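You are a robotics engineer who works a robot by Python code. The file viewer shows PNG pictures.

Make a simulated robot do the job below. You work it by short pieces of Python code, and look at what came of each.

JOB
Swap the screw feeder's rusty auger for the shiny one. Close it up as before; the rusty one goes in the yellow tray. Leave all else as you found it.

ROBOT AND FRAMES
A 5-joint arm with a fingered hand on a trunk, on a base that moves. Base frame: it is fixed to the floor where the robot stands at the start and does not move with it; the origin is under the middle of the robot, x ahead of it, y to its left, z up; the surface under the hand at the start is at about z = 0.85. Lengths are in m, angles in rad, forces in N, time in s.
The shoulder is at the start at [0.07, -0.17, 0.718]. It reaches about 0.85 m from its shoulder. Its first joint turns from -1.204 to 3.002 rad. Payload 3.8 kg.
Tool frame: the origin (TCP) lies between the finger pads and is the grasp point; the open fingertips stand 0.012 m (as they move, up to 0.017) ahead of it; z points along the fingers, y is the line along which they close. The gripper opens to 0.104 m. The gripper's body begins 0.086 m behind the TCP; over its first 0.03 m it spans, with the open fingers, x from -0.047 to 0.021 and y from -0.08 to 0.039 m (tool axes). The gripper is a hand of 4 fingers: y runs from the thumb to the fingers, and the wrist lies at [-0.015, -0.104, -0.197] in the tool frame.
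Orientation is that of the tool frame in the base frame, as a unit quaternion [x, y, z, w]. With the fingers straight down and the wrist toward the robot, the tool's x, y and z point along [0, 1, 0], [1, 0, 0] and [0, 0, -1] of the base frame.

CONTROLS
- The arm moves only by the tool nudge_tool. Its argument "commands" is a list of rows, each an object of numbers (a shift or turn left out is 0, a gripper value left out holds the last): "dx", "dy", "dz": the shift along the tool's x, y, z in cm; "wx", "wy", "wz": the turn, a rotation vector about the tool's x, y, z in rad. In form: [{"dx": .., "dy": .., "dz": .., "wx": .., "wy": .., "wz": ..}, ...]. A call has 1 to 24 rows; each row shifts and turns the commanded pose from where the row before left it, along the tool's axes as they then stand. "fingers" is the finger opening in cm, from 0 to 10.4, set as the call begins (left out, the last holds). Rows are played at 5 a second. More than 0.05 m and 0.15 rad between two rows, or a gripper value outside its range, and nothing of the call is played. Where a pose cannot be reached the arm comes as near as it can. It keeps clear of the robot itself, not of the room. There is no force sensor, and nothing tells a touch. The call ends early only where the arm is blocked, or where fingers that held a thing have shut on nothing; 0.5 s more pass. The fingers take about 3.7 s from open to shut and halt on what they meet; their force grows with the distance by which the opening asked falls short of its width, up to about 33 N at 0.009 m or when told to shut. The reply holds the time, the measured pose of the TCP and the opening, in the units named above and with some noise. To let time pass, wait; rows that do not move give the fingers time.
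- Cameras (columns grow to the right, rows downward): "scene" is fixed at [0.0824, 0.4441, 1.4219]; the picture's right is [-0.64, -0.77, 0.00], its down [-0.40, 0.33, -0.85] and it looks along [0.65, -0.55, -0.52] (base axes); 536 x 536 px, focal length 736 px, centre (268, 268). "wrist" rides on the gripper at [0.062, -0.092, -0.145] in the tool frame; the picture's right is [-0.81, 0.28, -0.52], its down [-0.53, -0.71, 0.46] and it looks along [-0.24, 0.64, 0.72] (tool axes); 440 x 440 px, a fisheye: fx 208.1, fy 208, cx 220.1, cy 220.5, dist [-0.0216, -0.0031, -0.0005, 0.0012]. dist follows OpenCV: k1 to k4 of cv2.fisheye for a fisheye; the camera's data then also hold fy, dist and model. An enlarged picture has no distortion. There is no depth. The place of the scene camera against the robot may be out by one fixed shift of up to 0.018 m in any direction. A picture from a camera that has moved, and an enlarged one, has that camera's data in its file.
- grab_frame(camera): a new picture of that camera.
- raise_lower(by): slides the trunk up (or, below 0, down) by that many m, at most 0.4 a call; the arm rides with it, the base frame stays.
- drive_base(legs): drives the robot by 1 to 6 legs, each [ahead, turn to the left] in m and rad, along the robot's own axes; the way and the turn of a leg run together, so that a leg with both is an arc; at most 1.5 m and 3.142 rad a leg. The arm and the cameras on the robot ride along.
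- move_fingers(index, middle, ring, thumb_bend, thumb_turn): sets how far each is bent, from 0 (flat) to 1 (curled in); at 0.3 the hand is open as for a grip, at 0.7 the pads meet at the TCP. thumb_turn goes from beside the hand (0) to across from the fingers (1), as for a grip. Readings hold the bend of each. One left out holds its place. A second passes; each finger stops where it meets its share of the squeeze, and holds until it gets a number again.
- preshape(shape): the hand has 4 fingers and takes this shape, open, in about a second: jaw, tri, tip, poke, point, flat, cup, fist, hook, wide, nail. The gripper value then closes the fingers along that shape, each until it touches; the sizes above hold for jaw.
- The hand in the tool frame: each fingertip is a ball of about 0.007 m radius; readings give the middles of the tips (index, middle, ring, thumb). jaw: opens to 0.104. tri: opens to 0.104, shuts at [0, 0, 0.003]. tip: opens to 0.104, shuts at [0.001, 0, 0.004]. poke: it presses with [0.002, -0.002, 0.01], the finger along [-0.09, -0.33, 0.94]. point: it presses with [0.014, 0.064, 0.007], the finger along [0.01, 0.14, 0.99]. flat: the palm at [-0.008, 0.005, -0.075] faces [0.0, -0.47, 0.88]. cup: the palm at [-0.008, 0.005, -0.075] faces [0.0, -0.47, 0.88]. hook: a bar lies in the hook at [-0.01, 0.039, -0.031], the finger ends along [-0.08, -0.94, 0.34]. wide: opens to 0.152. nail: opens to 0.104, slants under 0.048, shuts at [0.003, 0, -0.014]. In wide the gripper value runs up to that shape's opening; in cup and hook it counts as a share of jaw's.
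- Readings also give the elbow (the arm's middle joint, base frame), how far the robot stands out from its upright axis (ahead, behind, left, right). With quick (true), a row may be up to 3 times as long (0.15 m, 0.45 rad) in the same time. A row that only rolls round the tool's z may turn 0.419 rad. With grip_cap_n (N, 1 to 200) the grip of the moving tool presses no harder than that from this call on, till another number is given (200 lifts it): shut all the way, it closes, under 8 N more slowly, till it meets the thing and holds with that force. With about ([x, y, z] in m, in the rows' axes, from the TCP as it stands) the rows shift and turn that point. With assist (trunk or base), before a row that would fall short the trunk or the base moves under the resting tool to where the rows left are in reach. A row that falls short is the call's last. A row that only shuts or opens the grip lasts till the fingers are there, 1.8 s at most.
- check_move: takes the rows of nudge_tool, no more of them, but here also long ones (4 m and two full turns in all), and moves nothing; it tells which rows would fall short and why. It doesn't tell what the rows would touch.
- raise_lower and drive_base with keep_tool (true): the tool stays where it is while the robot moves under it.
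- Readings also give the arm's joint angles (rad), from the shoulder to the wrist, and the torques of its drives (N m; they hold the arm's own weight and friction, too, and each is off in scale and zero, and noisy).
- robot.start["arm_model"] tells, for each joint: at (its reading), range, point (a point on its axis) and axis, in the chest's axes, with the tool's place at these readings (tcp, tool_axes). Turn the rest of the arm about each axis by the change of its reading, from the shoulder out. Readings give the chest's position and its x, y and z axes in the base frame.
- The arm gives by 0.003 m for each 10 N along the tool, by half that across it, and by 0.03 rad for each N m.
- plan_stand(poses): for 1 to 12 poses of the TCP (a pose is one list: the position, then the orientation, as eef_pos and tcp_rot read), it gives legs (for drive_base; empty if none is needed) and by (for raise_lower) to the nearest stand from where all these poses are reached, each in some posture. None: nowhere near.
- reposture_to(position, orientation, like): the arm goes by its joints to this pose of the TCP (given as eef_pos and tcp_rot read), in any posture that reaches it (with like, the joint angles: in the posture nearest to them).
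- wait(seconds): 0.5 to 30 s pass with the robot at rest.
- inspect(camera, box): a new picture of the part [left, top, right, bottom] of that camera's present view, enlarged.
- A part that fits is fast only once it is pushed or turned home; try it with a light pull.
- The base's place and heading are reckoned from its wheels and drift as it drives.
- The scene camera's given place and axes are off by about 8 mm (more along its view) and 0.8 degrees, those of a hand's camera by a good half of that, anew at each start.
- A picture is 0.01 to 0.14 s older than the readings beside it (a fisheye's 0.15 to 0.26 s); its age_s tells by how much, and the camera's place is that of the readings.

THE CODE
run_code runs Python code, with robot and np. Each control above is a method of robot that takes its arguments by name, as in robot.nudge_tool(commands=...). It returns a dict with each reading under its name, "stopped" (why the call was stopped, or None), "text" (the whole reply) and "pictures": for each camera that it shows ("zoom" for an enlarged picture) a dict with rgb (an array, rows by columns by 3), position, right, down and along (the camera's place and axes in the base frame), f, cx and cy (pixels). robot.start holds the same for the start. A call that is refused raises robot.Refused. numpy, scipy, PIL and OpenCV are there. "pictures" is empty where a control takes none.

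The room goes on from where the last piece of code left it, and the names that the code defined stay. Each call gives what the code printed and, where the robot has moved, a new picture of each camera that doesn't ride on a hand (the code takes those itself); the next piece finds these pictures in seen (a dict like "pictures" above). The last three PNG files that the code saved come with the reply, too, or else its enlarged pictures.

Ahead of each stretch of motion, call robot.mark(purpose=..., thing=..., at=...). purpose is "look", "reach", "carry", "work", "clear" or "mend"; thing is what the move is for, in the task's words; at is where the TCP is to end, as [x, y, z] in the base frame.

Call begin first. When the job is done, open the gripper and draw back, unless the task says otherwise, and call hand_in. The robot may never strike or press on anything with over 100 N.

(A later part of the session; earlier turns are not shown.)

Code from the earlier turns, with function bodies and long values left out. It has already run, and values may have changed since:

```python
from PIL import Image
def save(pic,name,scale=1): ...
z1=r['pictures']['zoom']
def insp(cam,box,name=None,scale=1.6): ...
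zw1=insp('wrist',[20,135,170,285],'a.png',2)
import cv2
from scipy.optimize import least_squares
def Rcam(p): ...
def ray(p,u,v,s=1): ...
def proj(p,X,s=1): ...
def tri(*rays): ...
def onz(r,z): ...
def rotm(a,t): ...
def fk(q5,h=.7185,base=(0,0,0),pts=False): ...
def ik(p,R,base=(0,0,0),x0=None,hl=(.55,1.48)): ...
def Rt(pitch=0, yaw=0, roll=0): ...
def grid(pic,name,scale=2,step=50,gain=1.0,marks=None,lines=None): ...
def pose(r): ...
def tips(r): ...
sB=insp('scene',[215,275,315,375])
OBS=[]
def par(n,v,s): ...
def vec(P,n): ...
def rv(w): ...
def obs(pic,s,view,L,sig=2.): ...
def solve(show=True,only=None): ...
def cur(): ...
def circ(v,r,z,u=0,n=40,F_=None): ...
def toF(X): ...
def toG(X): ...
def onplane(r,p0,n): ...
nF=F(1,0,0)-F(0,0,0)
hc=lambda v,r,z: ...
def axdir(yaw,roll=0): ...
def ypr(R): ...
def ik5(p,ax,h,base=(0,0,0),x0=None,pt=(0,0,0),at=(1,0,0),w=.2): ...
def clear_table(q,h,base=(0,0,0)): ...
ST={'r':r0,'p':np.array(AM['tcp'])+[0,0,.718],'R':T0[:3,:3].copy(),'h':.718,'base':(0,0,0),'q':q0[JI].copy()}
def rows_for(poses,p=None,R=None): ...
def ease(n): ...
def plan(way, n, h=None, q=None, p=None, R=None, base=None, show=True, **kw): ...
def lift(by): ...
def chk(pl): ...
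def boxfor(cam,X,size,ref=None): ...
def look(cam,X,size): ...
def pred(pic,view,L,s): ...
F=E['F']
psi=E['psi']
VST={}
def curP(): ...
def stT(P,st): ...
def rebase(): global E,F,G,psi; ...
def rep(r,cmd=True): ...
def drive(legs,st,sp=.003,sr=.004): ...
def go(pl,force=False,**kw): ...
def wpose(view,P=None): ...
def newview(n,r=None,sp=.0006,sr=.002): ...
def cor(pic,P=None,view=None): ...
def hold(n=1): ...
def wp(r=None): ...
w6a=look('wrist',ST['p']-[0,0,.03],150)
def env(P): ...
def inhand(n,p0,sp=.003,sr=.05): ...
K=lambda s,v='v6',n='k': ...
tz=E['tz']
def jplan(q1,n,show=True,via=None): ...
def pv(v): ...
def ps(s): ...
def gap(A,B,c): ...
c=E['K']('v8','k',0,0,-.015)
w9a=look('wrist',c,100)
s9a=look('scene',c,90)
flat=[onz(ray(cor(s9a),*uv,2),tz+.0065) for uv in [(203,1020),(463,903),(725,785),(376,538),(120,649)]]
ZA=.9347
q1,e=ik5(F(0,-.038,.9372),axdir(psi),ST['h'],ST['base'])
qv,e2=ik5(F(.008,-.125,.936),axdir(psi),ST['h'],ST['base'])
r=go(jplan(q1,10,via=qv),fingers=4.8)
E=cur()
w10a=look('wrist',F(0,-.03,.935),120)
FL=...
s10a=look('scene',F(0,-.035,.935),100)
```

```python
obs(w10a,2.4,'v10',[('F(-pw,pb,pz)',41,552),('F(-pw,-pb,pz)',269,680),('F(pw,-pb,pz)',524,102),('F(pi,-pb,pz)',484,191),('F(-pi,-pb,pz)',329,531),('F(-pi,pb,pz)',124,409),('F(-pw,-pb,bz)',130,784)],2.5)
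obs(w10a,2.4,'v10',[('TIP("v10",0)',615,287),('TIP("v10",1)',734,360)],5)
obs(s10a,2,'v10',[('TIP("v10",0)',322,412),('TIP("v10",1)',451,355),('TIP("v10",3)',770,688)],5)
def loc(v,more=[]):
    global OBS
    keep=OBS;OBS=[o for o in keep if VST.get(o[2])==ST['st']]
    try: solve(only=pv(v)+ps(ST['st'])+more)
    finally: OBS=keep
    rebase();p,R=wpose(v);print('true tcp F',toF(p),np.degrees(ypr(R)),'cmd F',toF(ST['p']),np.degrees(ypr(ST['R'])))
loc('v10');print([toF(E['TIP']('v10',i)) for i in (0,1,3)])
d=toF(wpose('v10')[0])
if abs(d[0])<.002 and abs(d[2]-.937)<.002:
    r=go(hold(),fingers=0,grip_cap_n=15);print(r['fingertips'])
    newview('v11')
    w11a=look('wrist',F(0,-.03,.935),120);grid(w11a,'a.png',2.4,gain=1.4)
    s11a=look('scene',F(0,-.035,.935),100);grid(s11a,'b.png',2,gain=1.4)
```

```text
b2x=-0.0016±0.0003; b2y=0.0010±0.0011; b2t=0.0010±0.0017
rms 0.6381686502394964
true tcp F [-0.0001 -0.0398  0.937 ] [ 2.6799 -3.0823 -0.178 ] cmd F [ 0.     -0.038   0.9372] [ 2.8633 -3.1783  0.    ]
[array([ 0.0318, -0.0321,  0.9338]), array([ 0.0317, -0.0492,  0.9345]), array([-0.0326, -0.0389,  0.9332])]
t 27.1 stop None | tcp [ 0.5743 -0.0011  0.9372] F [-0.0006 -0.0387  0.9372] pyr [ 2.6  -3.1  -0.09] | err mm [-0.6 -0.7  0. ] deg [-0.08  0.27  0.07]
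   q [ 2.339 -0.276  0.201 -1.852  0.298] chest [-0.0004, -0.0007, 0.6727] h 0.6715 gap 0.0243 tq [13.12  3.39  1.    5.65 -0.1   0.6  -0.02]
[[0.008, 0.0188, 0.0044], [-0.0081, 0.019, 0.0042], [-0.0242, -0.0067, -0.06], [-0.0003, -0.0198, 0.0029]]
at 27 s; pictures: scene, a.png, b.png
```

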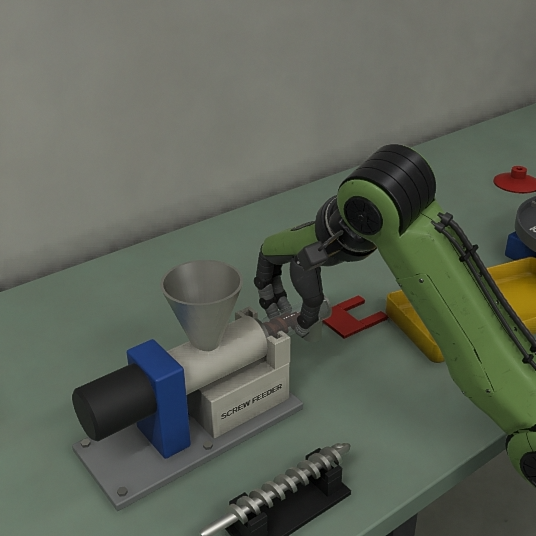

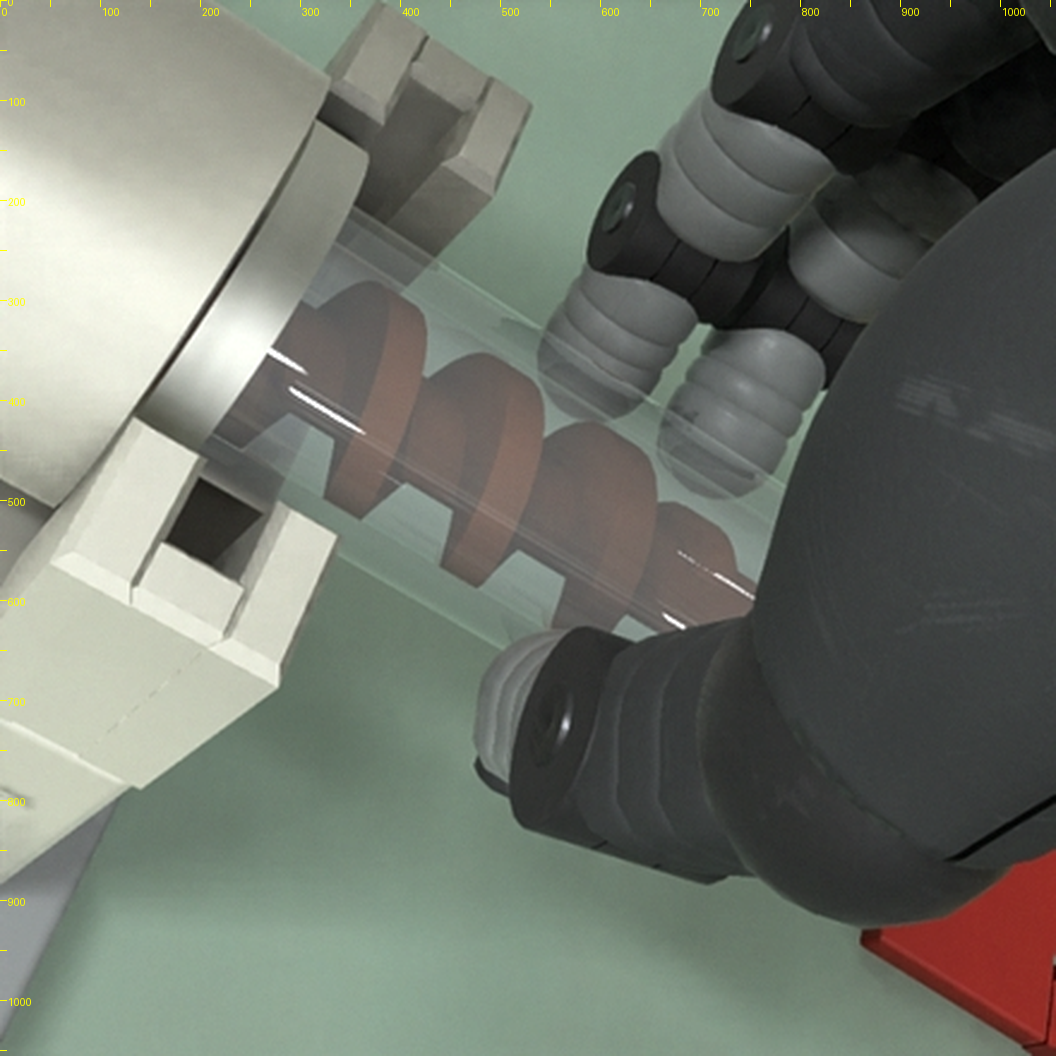

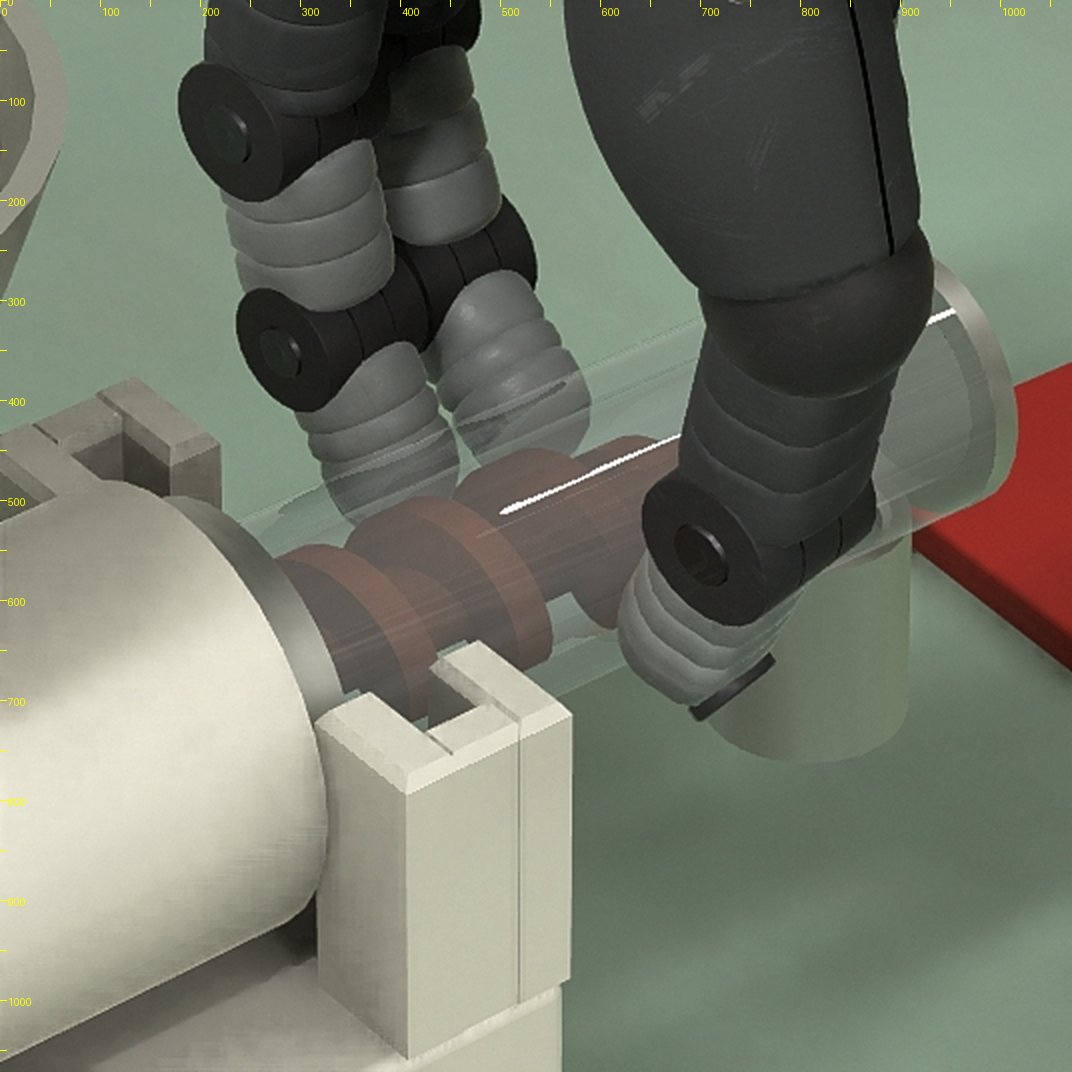

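```python
GRASP_NOZ=dict(q=ST['q'].copy(),h=ST['h'],base=ST['base'],p=ST['p'].copy(),R=ST['R'].copy())
robot.mark(purpose='work',thing='clear nozzle of the screw feeder',at=F(0,-.135,.936).tolist())
r=go(plan([(F(0,-.08,.9367),psi,0)],8,show=False));print(r['fingertips'])
newview('v12')
w12a=look('wrist',F(0,-.04,.935),130);grid(w12a,'a.png',2.4,gain=1.4)
s12a=look('scene',F(0,-.05,.935),120);grid(s12a,'b.png',2,gain=1.4)
```

```text
t 29.3 stop None | tcp [ 0.5718 -0.0418  0.9363] F [-0.0008 -0.0795  0.9363] pyr [-0.4  -2.86 -0.09] | err mm [-0.8  0.5 -0.4] deg [-0.08  0.24  0.33]
   q [ 2.292 -0.208  0.288 -1.944  0.227] chest [-0.0003, -0.0008, 0.673] h 0.6715 gap 0.0239 tq [14.78  2.26  0.82  5.65 -0.06  0.61  0.09]
[[0.008, 0.0188, 0.0044], [-0.0081, 0.019, 0.0042], [-0.025, -0.0051, -0.065], [-0.0003, -0.0198, 0.0029]]
at 29 s; pictures: scene, a.png, b.png
```

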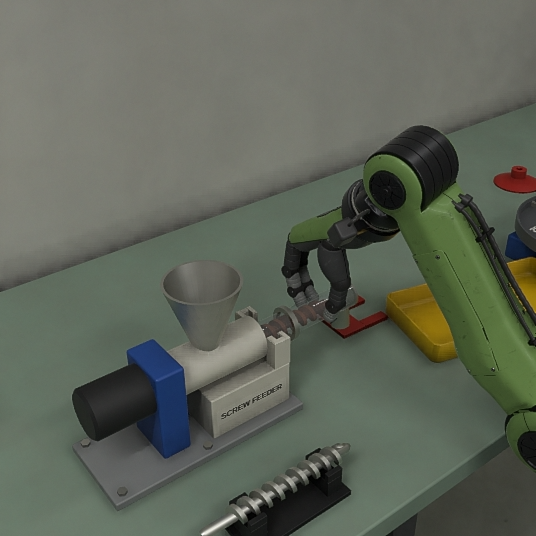

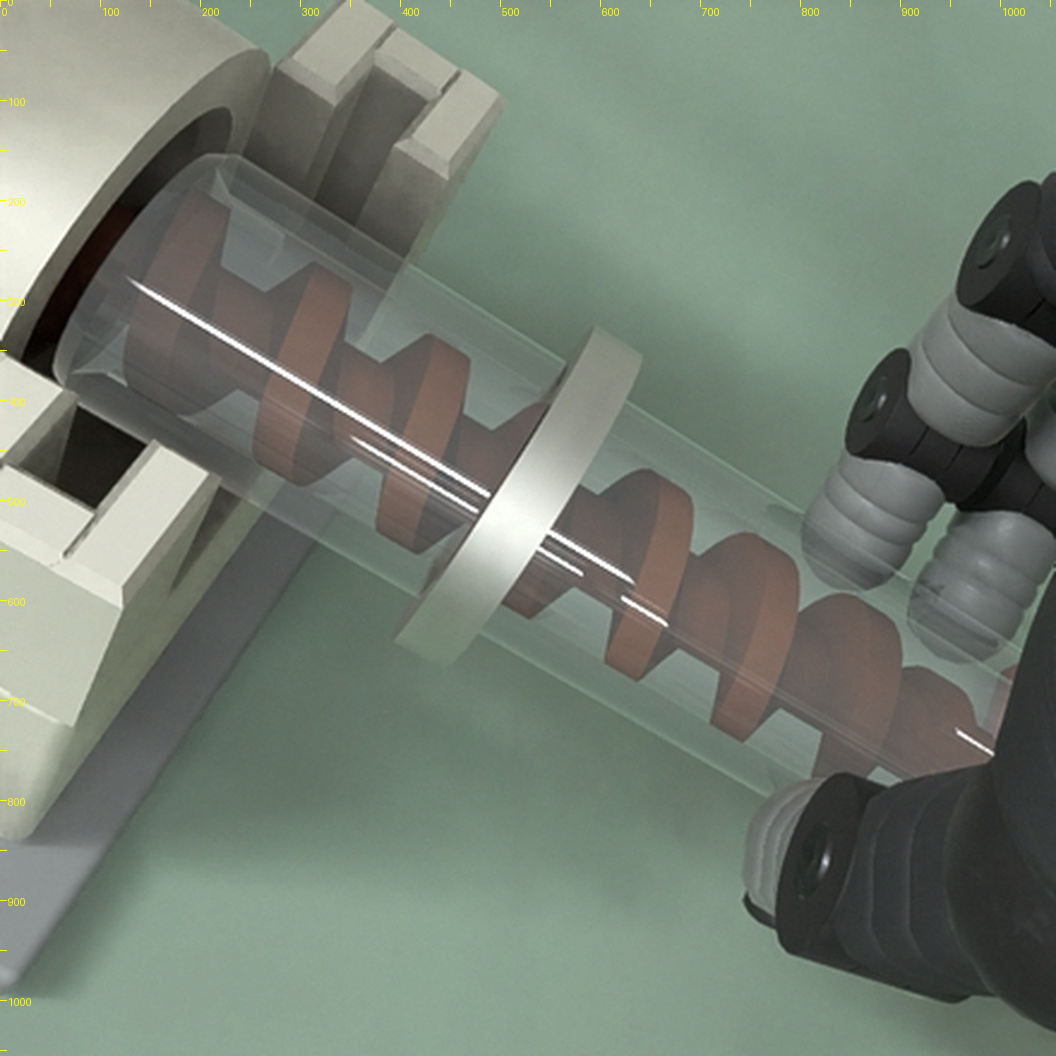

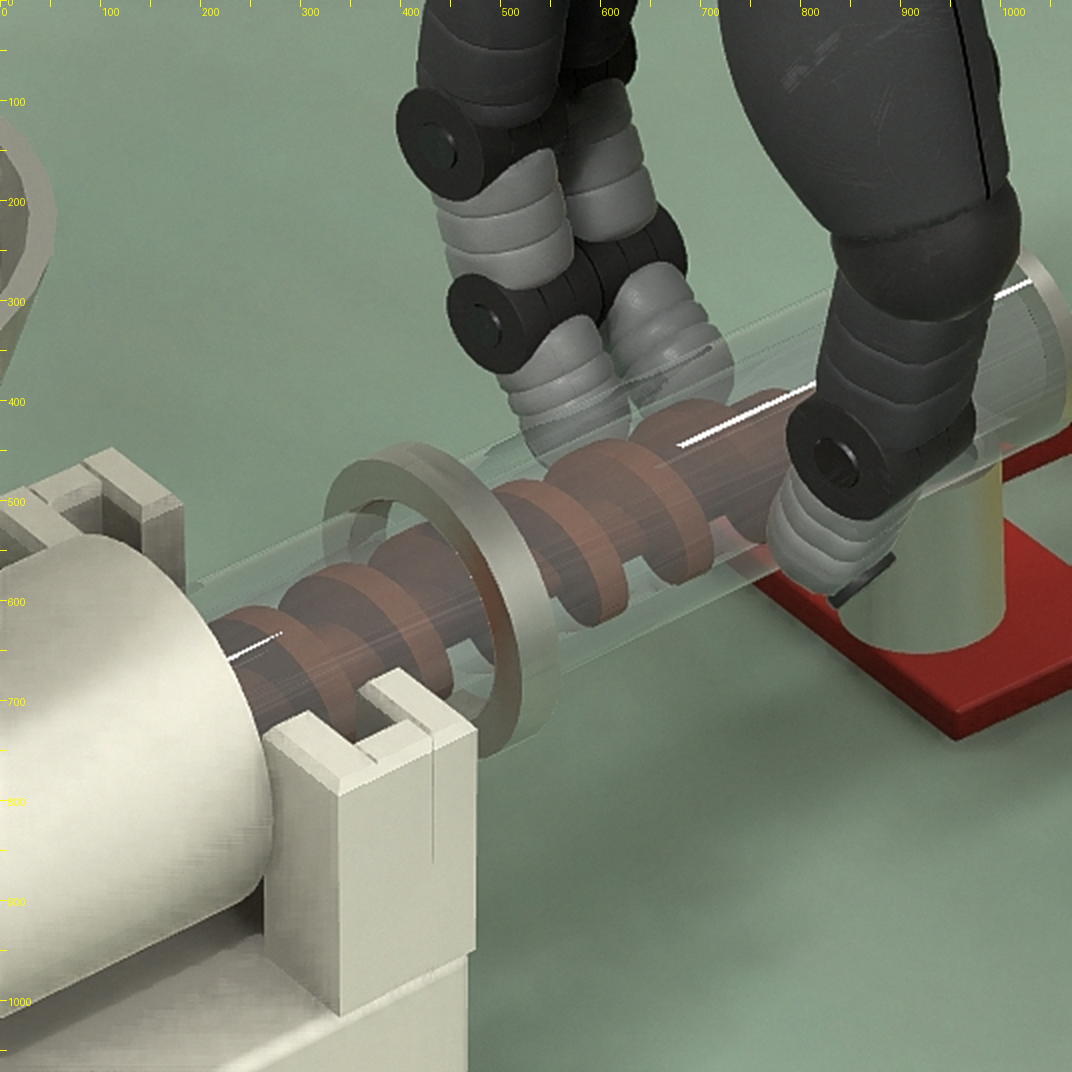

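```python
obs(w12a,2.4,'v12',[('F(pw,-pb,pz)',504,94),('F(pi,-pb,pz)',447,182),('F(-pi,-pb,pz)',221,479),('F(-pw,-pb,pz)',124,609),('F(-pw,-pb,bz)',73,727),('F(pi,pb,pz)',273,69)],2.5)
loc('v12')
def gam(pic,g=.5): q=dict(pic);q['rgb']=(255*(np.asarray(pic['rgb'])/255.)**g);return q
def avg(cam,box,n=6):
    P=[insp(cam,box) for i in range(n)];q=dict(P[0]);q['rgb']=np.mean([np.asarray(p['rgb'],float) for p in P],0);return q
w12b=avg('wrist',boxfor('wrist',F(0,.005,.935),62))
grid(gam(w12b,.6),'a.png',2.4)
grid(cor(gam(w12b,.6)),'b.png',2.4,lines=[circ(.011,.0245,ZA),circ(.011,.0175,ZA),circ(.005,.015,ZA-.0005),circ(.007,.012,ZA-.0005)])
w12c=avg('wrist',boxfor('wrist',F(0,-.05,.935),75));grid(gam(w12c,.7),'c.png',2.4)
```

```text
b2x=-0.0016±0.0001; b2y=0.0010±0.0003; b2t=0.0009±0.0006
  res v12 F(pw,-pb,pz) [ 1.2784 10.3915]
rms 0.9358280987992997
true tcp F [ 0.0014 -0.0811  0.9363] [-0.4298 -2.9964 -0.0775] cmd F [ 0.     -0.08    0.9367] [-0.172  -3.1932 -0.    ]
at 29 s; pictures: a.png, b.png, c.png
```

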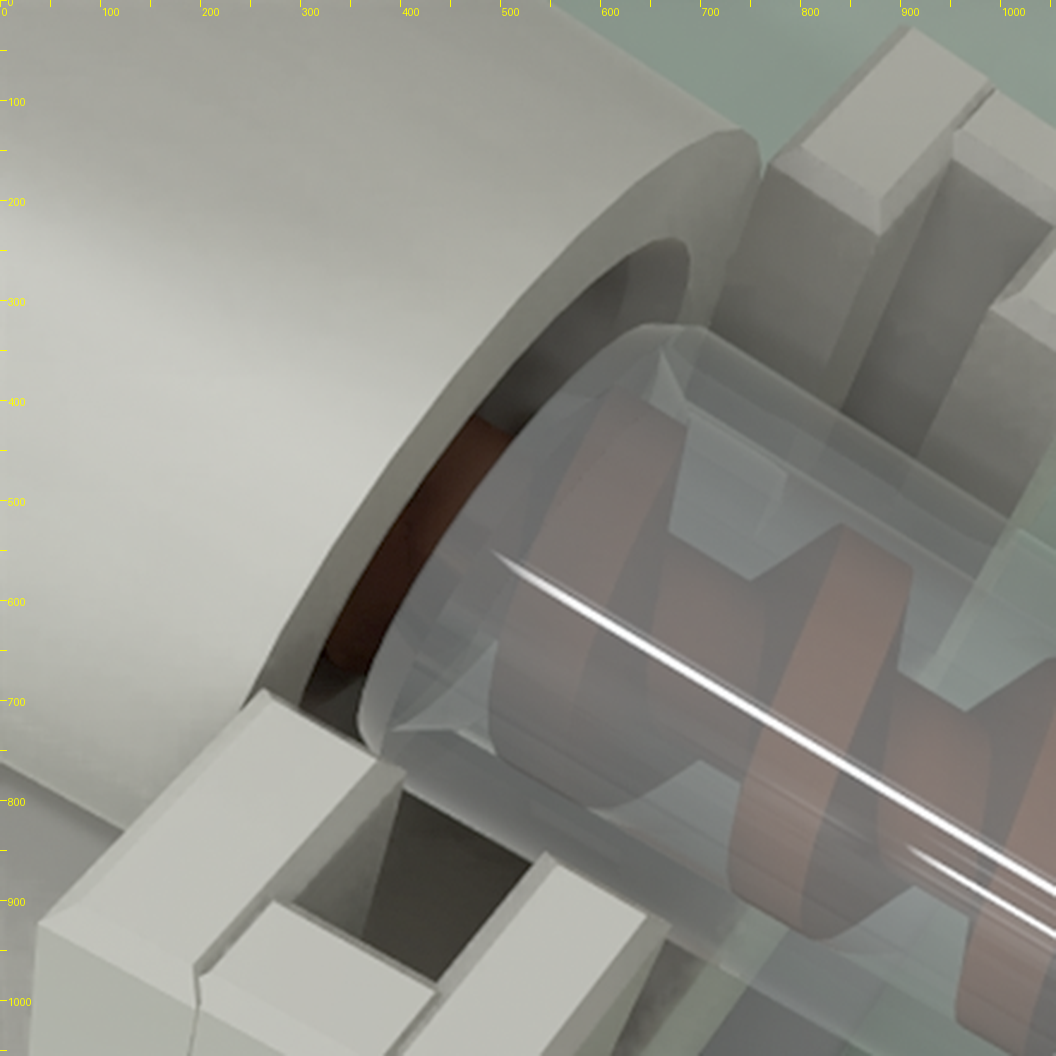

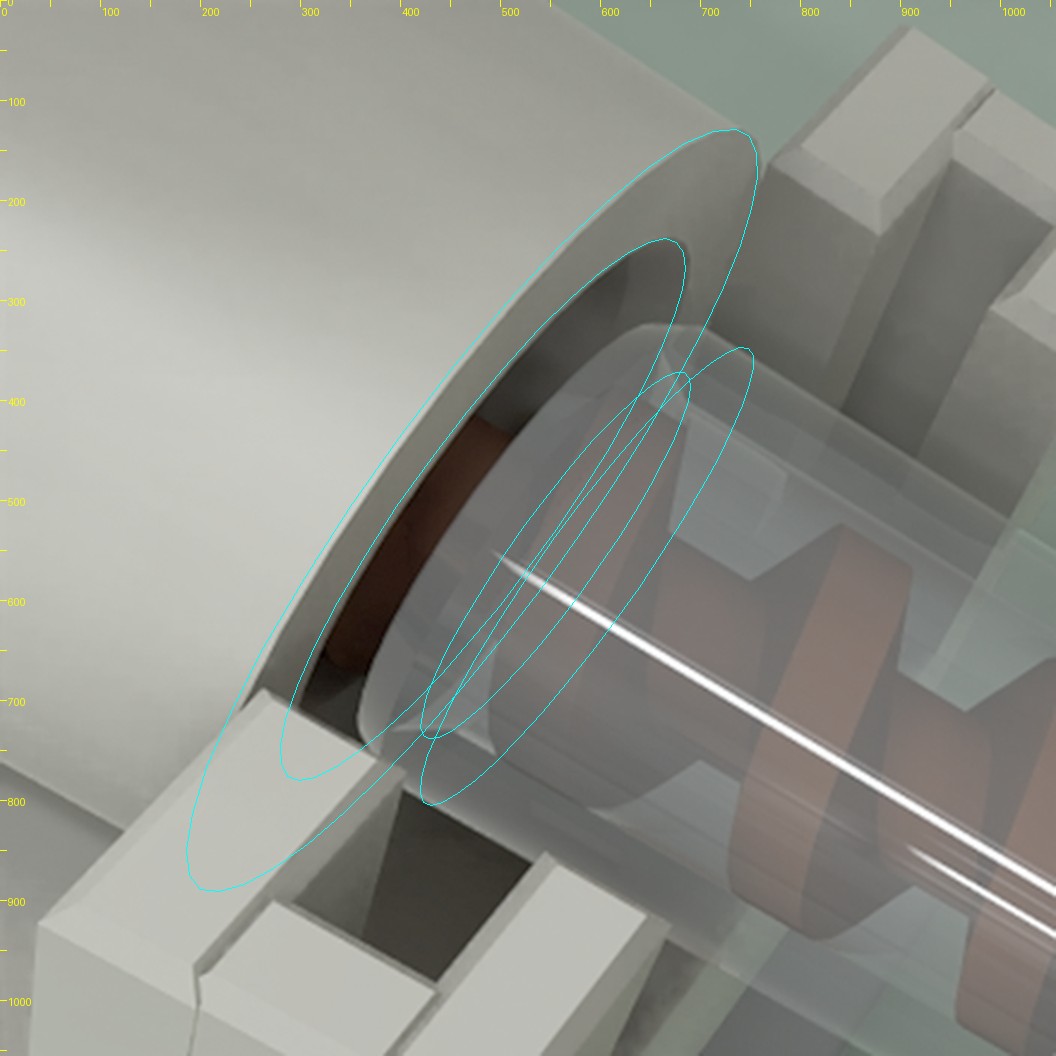

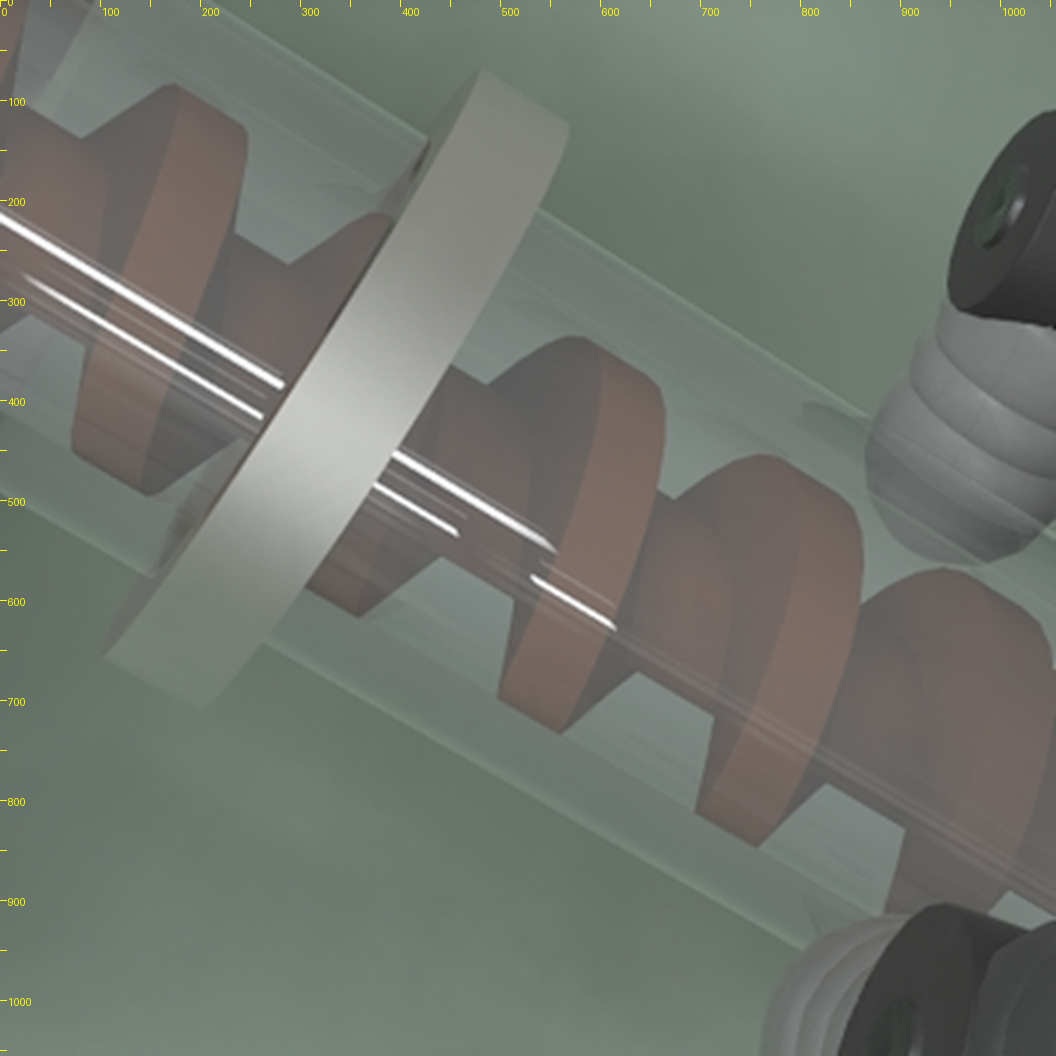

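```python
def intool(pic,view,uv,s,z=.004):
    p,R=wpose(view);X=onplane(ray(cor(pic,view=view),*uv,s),p+R[:,2]*z,R[:,2]);return R.T@(X-p)
print([intool(w10a,'v10',uv,2.4,.01) for uv in[(348,517),(464,586)]],[intool(w11a,'v11',uv,2.4,.01) for uv in[(361,520),(480,588)]],[intool(w12a,'v12',uv,2.4,.01) for uv in[(636,682),(742,742)]])
a=np.asarray(w6a['rgb'],float)[100:180,0:90];a=cv2.GaussianBlur(a,(0,0),1.);Image.fromarray(np.clip((a-8)*6,0,255).astype('uint8')).resize((900,800),Image.BICUBIC).save('a.png')
wf=robot.grab_frame(camera='wrist')['pictures']['wrist'];grid(wf,'b.png',2.2,gain=1.3)
sR=insp('scene',[400,130,536,300]);grid(sR,'c.png',2,gain=1.4)
```

```text
[array([ 0.0241, -0.0082,  0.01  ]), array([ 0.01  , -0.0084,  0.01  ])] [array([ 0.0236, -0.0084,  0.01  ]), array([ 0.0092, -0.0083,  0.01  ])] [array([ 0.0241, -0.0093,  0.01  ]), array([ 0.0098, -0.0092,  0.01  ])]
at 29 s; pictures: a.png, b.png, c.png
```

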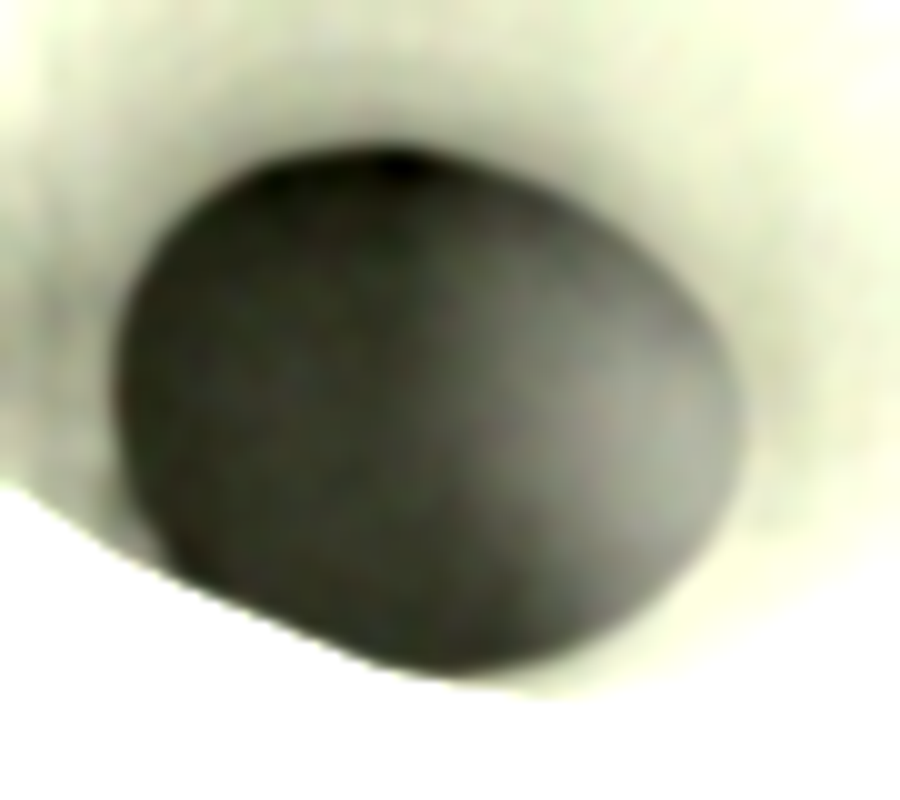

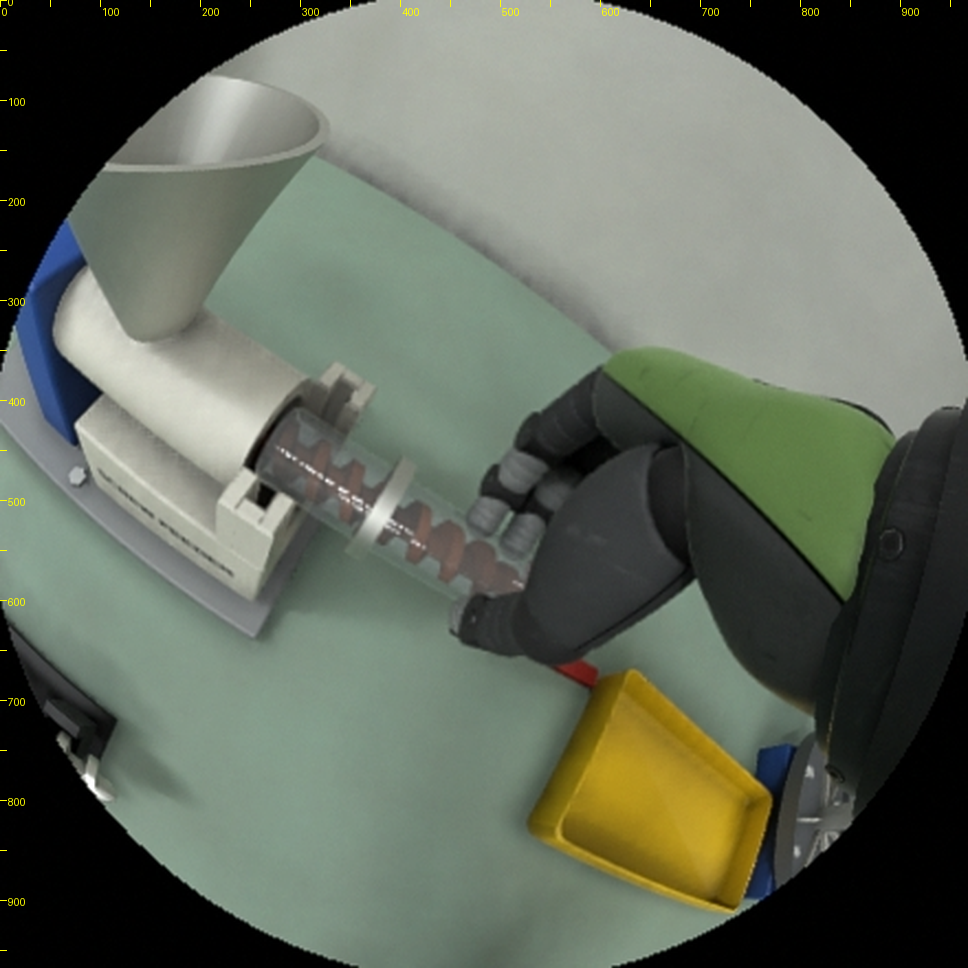

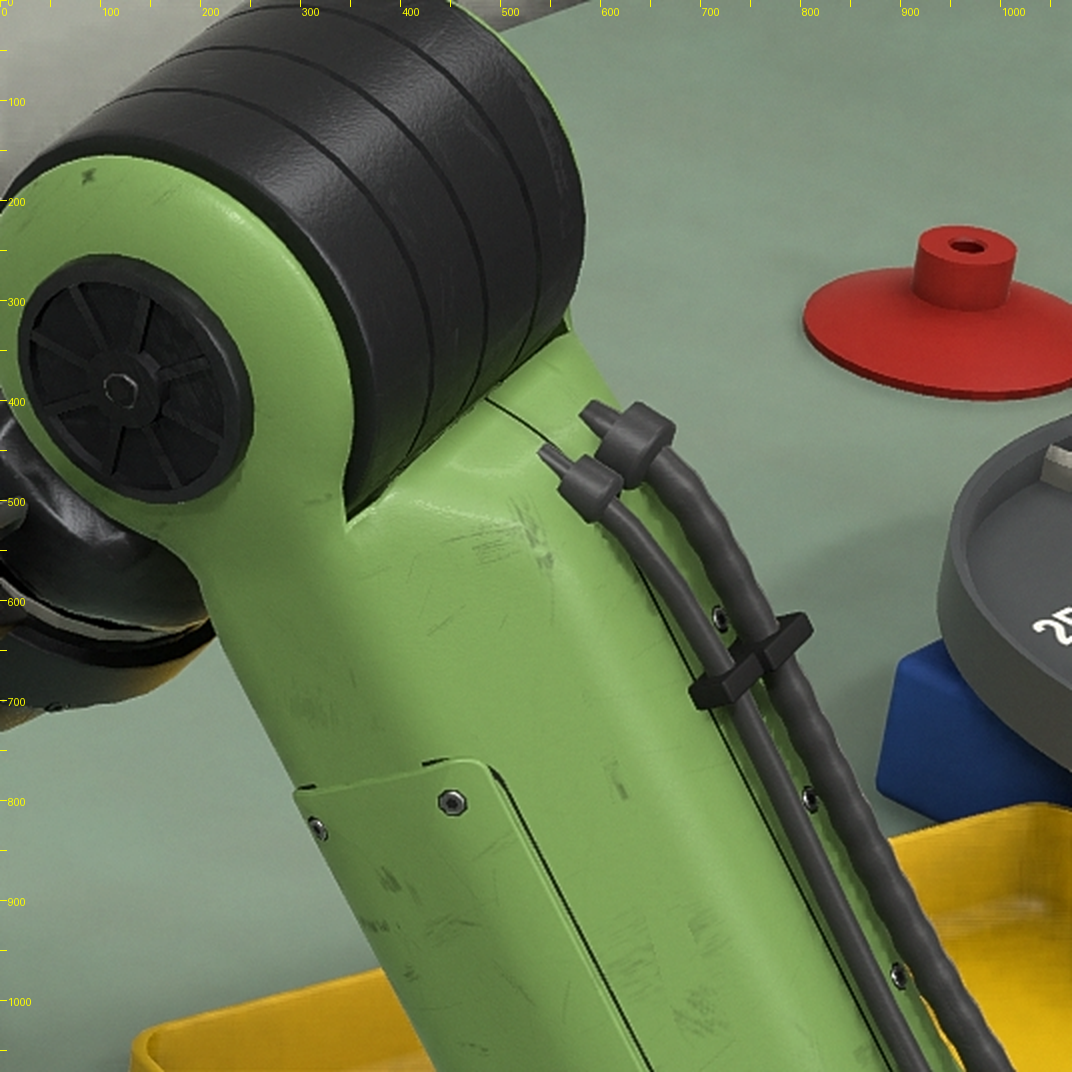

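```python
def fitcyl(groups,p0,a0=None,Rs=None,show=True):
    # groups: (pic,view,scale,radius key,[uv...]); axis through the plane at p0
    a0=axdir(psi) if a0 is None else a0;e1=np.cross(a0,[0,0,1.]);e1/=np.linalg.norm(e1);e2=np.cross(e1,a0)
    keys=list(Rs);rays=[(k,ray(cor(pic,view=view),*uv,s)) for pic,view,s,k,L in groups for uv in L]
    def mk(x): a=a0+x[2]*e1+x[3]*e2;return p0+x[0]*e1+x[1]*e2,a/np.linalg.norm(a)
    def f(x):
        c,a=mk(x);out=[]
        for k,(o,d) in rays: n=np.cross(a,d);out.append((abs((o-c)@n)/np.linalg.norm(n)-x[4+keys.index(k)])/.0003)
        return np.r_[out,(x[4:]-[Rs[k] for k in keys])/.0005]
    s=least_squares(f,np.r_[0,0,0,0,[Rs[k] for k in keys]],x_scale=.001,loss='soft_l1');c,a=mk(s.x)
    if show: print('centre F',toF(c),'yaw,roll deg',np.degrees([np.arctan2(-a[0],a[1]),np.arcsin(a[2])]).round(2),'R',s.x[4:],'res mm',(s.fun*.3).round(1))
    return c,a
cN,aN=fitcyl([(w12c,'v12',2.4,'t',[(200,0),(425,138),(540,208),(875,420),(0,495),(150,577),(265,643),(800,947)]),(w12b,'v12',2.4,'t',[(705,328),(1050,543),(670,940)]),(s12a,'v12',2,'t',[(190,583),(325,519),(470,455),(825,290),(560,677),(785,563),(1000,448)])],F(0,-.081,.933),Rs={'t':.015})
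p,R=wpose('v12');NP,NA=R.T@(cN-p),R.T@aN;print('in tool',NP,NA,'mouth',toF(cN+aN*.089))
```

```text
centre F [ 0.0016 -0.081   0.9323] yaw,roll deg [-2.94 -0.29] R [0.0149] res mm [-0.2 -0.   0.1  0.   0.1 -0.   0.   0.   0.2  0.3  0.   0.   0.1 -0.3 -0.3  0.3 -0.1 -1.1 -0.1]
in tool [0.0001 0.0003 0.0041] [ 1.     -0.001   0.0038] mouth [0.0012 0.008  0.9318]
at 29 s; pictures: none, as the robot has not moved
```

```python
OBS=[o for o in OBS if not(o[2]=='v12' and o[3]=='F(pw,-pb,pz)')]
obs(w12b,2.4,'v12',[('F(pw,pb,pz)',905,22),('F(pi,pb,pz)',769,166),('F(-pi,pb,pz)',262,686),('F(-pw,pb,pz)',38,925),('F(-pi,-pb,pz)',672,929)],3.5)
obs(s12a,2,'v12',[('TIP("v12",0)',577,420),('TIP("v12",1)',680,375),('TIP("v12",3)',833,527)],5)
loc('v12')
pred(s12a,'v12',['TIP("v12",0)','TIP("v12",1)','TIP("v12",3)'],2)
cN,aN=fitcyl([(w12c,'v12',2.4,'t',[(200,0),(425,138),(540,208),(875,420),(0,495),(150,577),(265,643),(800,947)]),(w12b,'v12',2.4,'t',[(705,328),(1050,543),(670,940)]),(s12a,'v12',2,'t',[(190,583),(325,519),(470,455),(825,290),(560,677),(1000,448)])],F(0,-.081,.933),Rs={'t':.015})
cA,aA=fitcyl([(w12a,'v12',2.4,'f',[(228,207),(350,281),(467,355),(665,474),(765,538),(855,597),(283,478),(395,540),(510,608),(620,673),(725,733)]),(s12a,'v12',2,'f',[(240,607),(333,564),(508,481),(595,441),(678,402),(615,623),(698,579)])],F(0,-.081,.933),Rs={'f':.011})
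print('mouth',toF(cN+aN*.089),'auger at lip',toF(cA+aA*.095))
def ring(c,a,s,r,n=40):
    e1=np.cross(a,[0,0,1.]);e1/=np.linalg.norm(e1);e2=np.cross(e1,a);return [c+a*s+r*(np.cos(t)*e1+np.sin(t)*e2) for t in np.linspace(0,2*np.pi,n)]
s12b=avg('scene',boxfor('scene',F(0,-.04,.935),80));grid(cor(s12b),'a.png',2,gain=1.5,lines=[ring(cN,aN,.0495,.0205),ring(cN,aN,.0445,.0205),ring(cA,aA,.0,.011),ring(cA,aA,.07,.011)])
```

```text
b2x=-0.0016±0.0001; b2y=0.0010±0.0003; b2t=0.0009±0.0005
  res v12 F(pw,pb,pz) [-6.4439  7.3537]
rms 0.8469856907385226
true tcp F [ 0.0017 -0.081   0.9362] [-0.4626 -2.9198 -0.136 ] cmd F [ 0.     -0.08    0.9367] [-0.172  -3.1889 -0.    ]
[('TIP("v12",0)', 578, 422), ('TIP("v12",1)', 672, 376), ('TIP("v12",3)', 831, 529)]
centre F [ 0.0021 -0.081   0.9318] yaw,roll deg [-2.66  0.01] R [0.0149] res mm [-0.2 -0.1  0.1  0.   0.1 -0.   0.   0.   0.2  0.3  0.   0.   0.2 -0.2 -0.2  0.2 -1.2 -0. ]
centre F [ 0.0026 -0.081   0.9297] yaw,roll deg [-2.81 -0.12] R [0.0107] res mm [-0.2 -0.  -0.2  0.2  0.  -0.3  0.  -0.2 -0.1  0.1  0.   0.1  0.   0.1  0.   0.   0.3 -0.1 -0.2]
mouth [0.0012 0.008  0.9318] auger at lip [0.002  0.014  0.9295]
at 29 s; pictures: a.png
```

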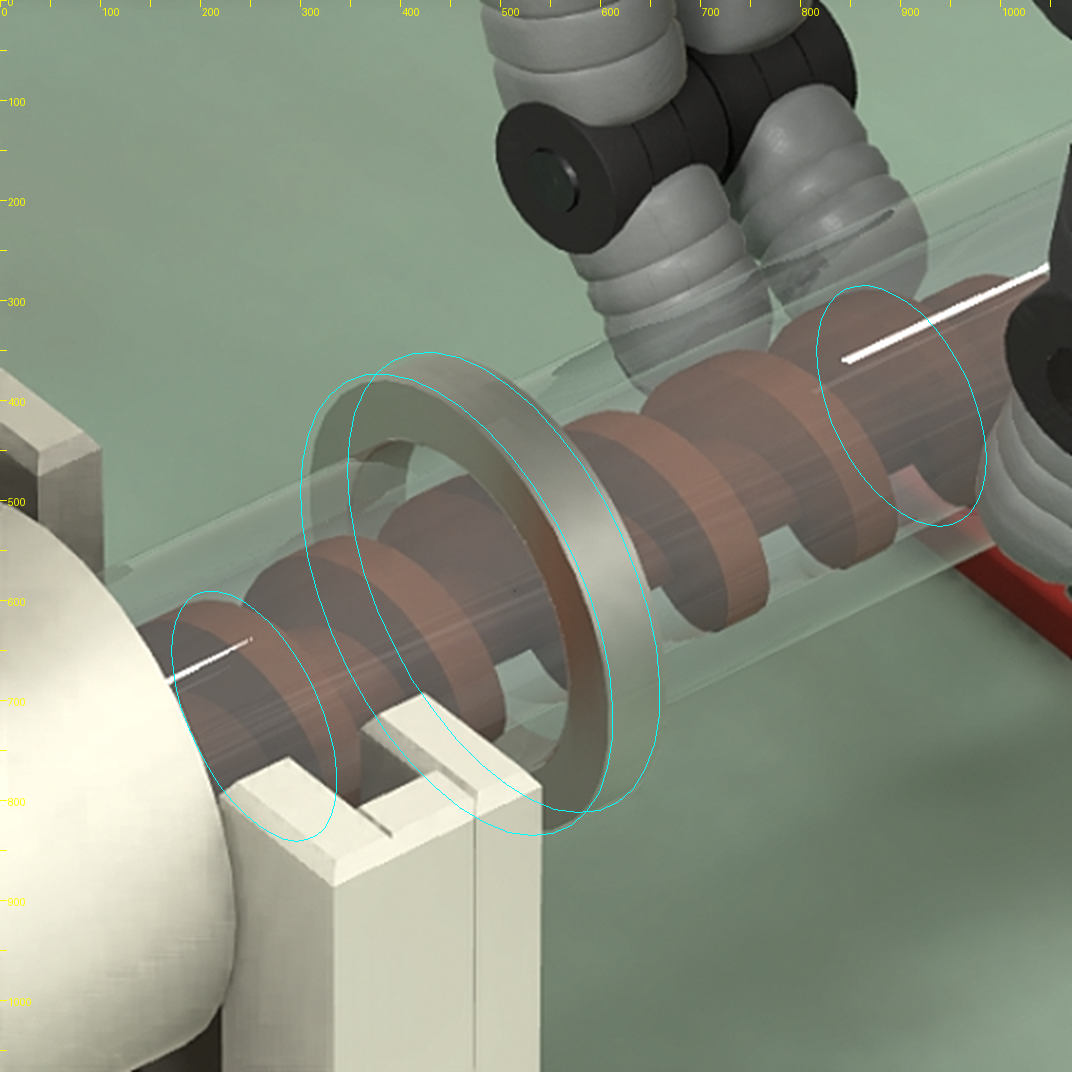

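```python
robot.mark(purpose='work',thing='clear nozzle of the screw feeder',at=F(0,-.19,.93).tolist())
r=go(plan([(F(-.001,-.083,.9349),psi,0),(F(-.0015,-.115,.934),psi,0)],7,show=False));print(r['fingertips'])
newview('v13')
w13a=look('wrist',F(0,-.055,.935),150);grid(w13a,'a.png',2.4,gain=1.4)
s13a=look('scene',F(0,-.07,.93),130);grid(s13a,'b.png',2,gain=1.4)
```

```text
t 30.9 stop None | tcp [ 0.5691 -0.0775  0.9332] F [-0.0016 -0.1152  0.9332] pyr [-3.   -3.11  0.16] | err mm [-0.1 -0.2 -0.8] deg [0.17 0.17 0.07]
   q [ 2.264 -0.15   0.344 -2.012  0.178] chest [-0.0002, -0.0008, 0.6724] h 0.6715 gap 0.0239 tq [14.72  1.72  0.86  5.68 -0.05  0.5  -0.02]
[[0.008, 0.0188, 0.0044], [-0.0081, 0.019, 0.0042], [-0.025, -0.0051, -0.065], [0.0006, -0.0194, 0.003]]
at 31 s; pictures: scene, a.png, b.png
```

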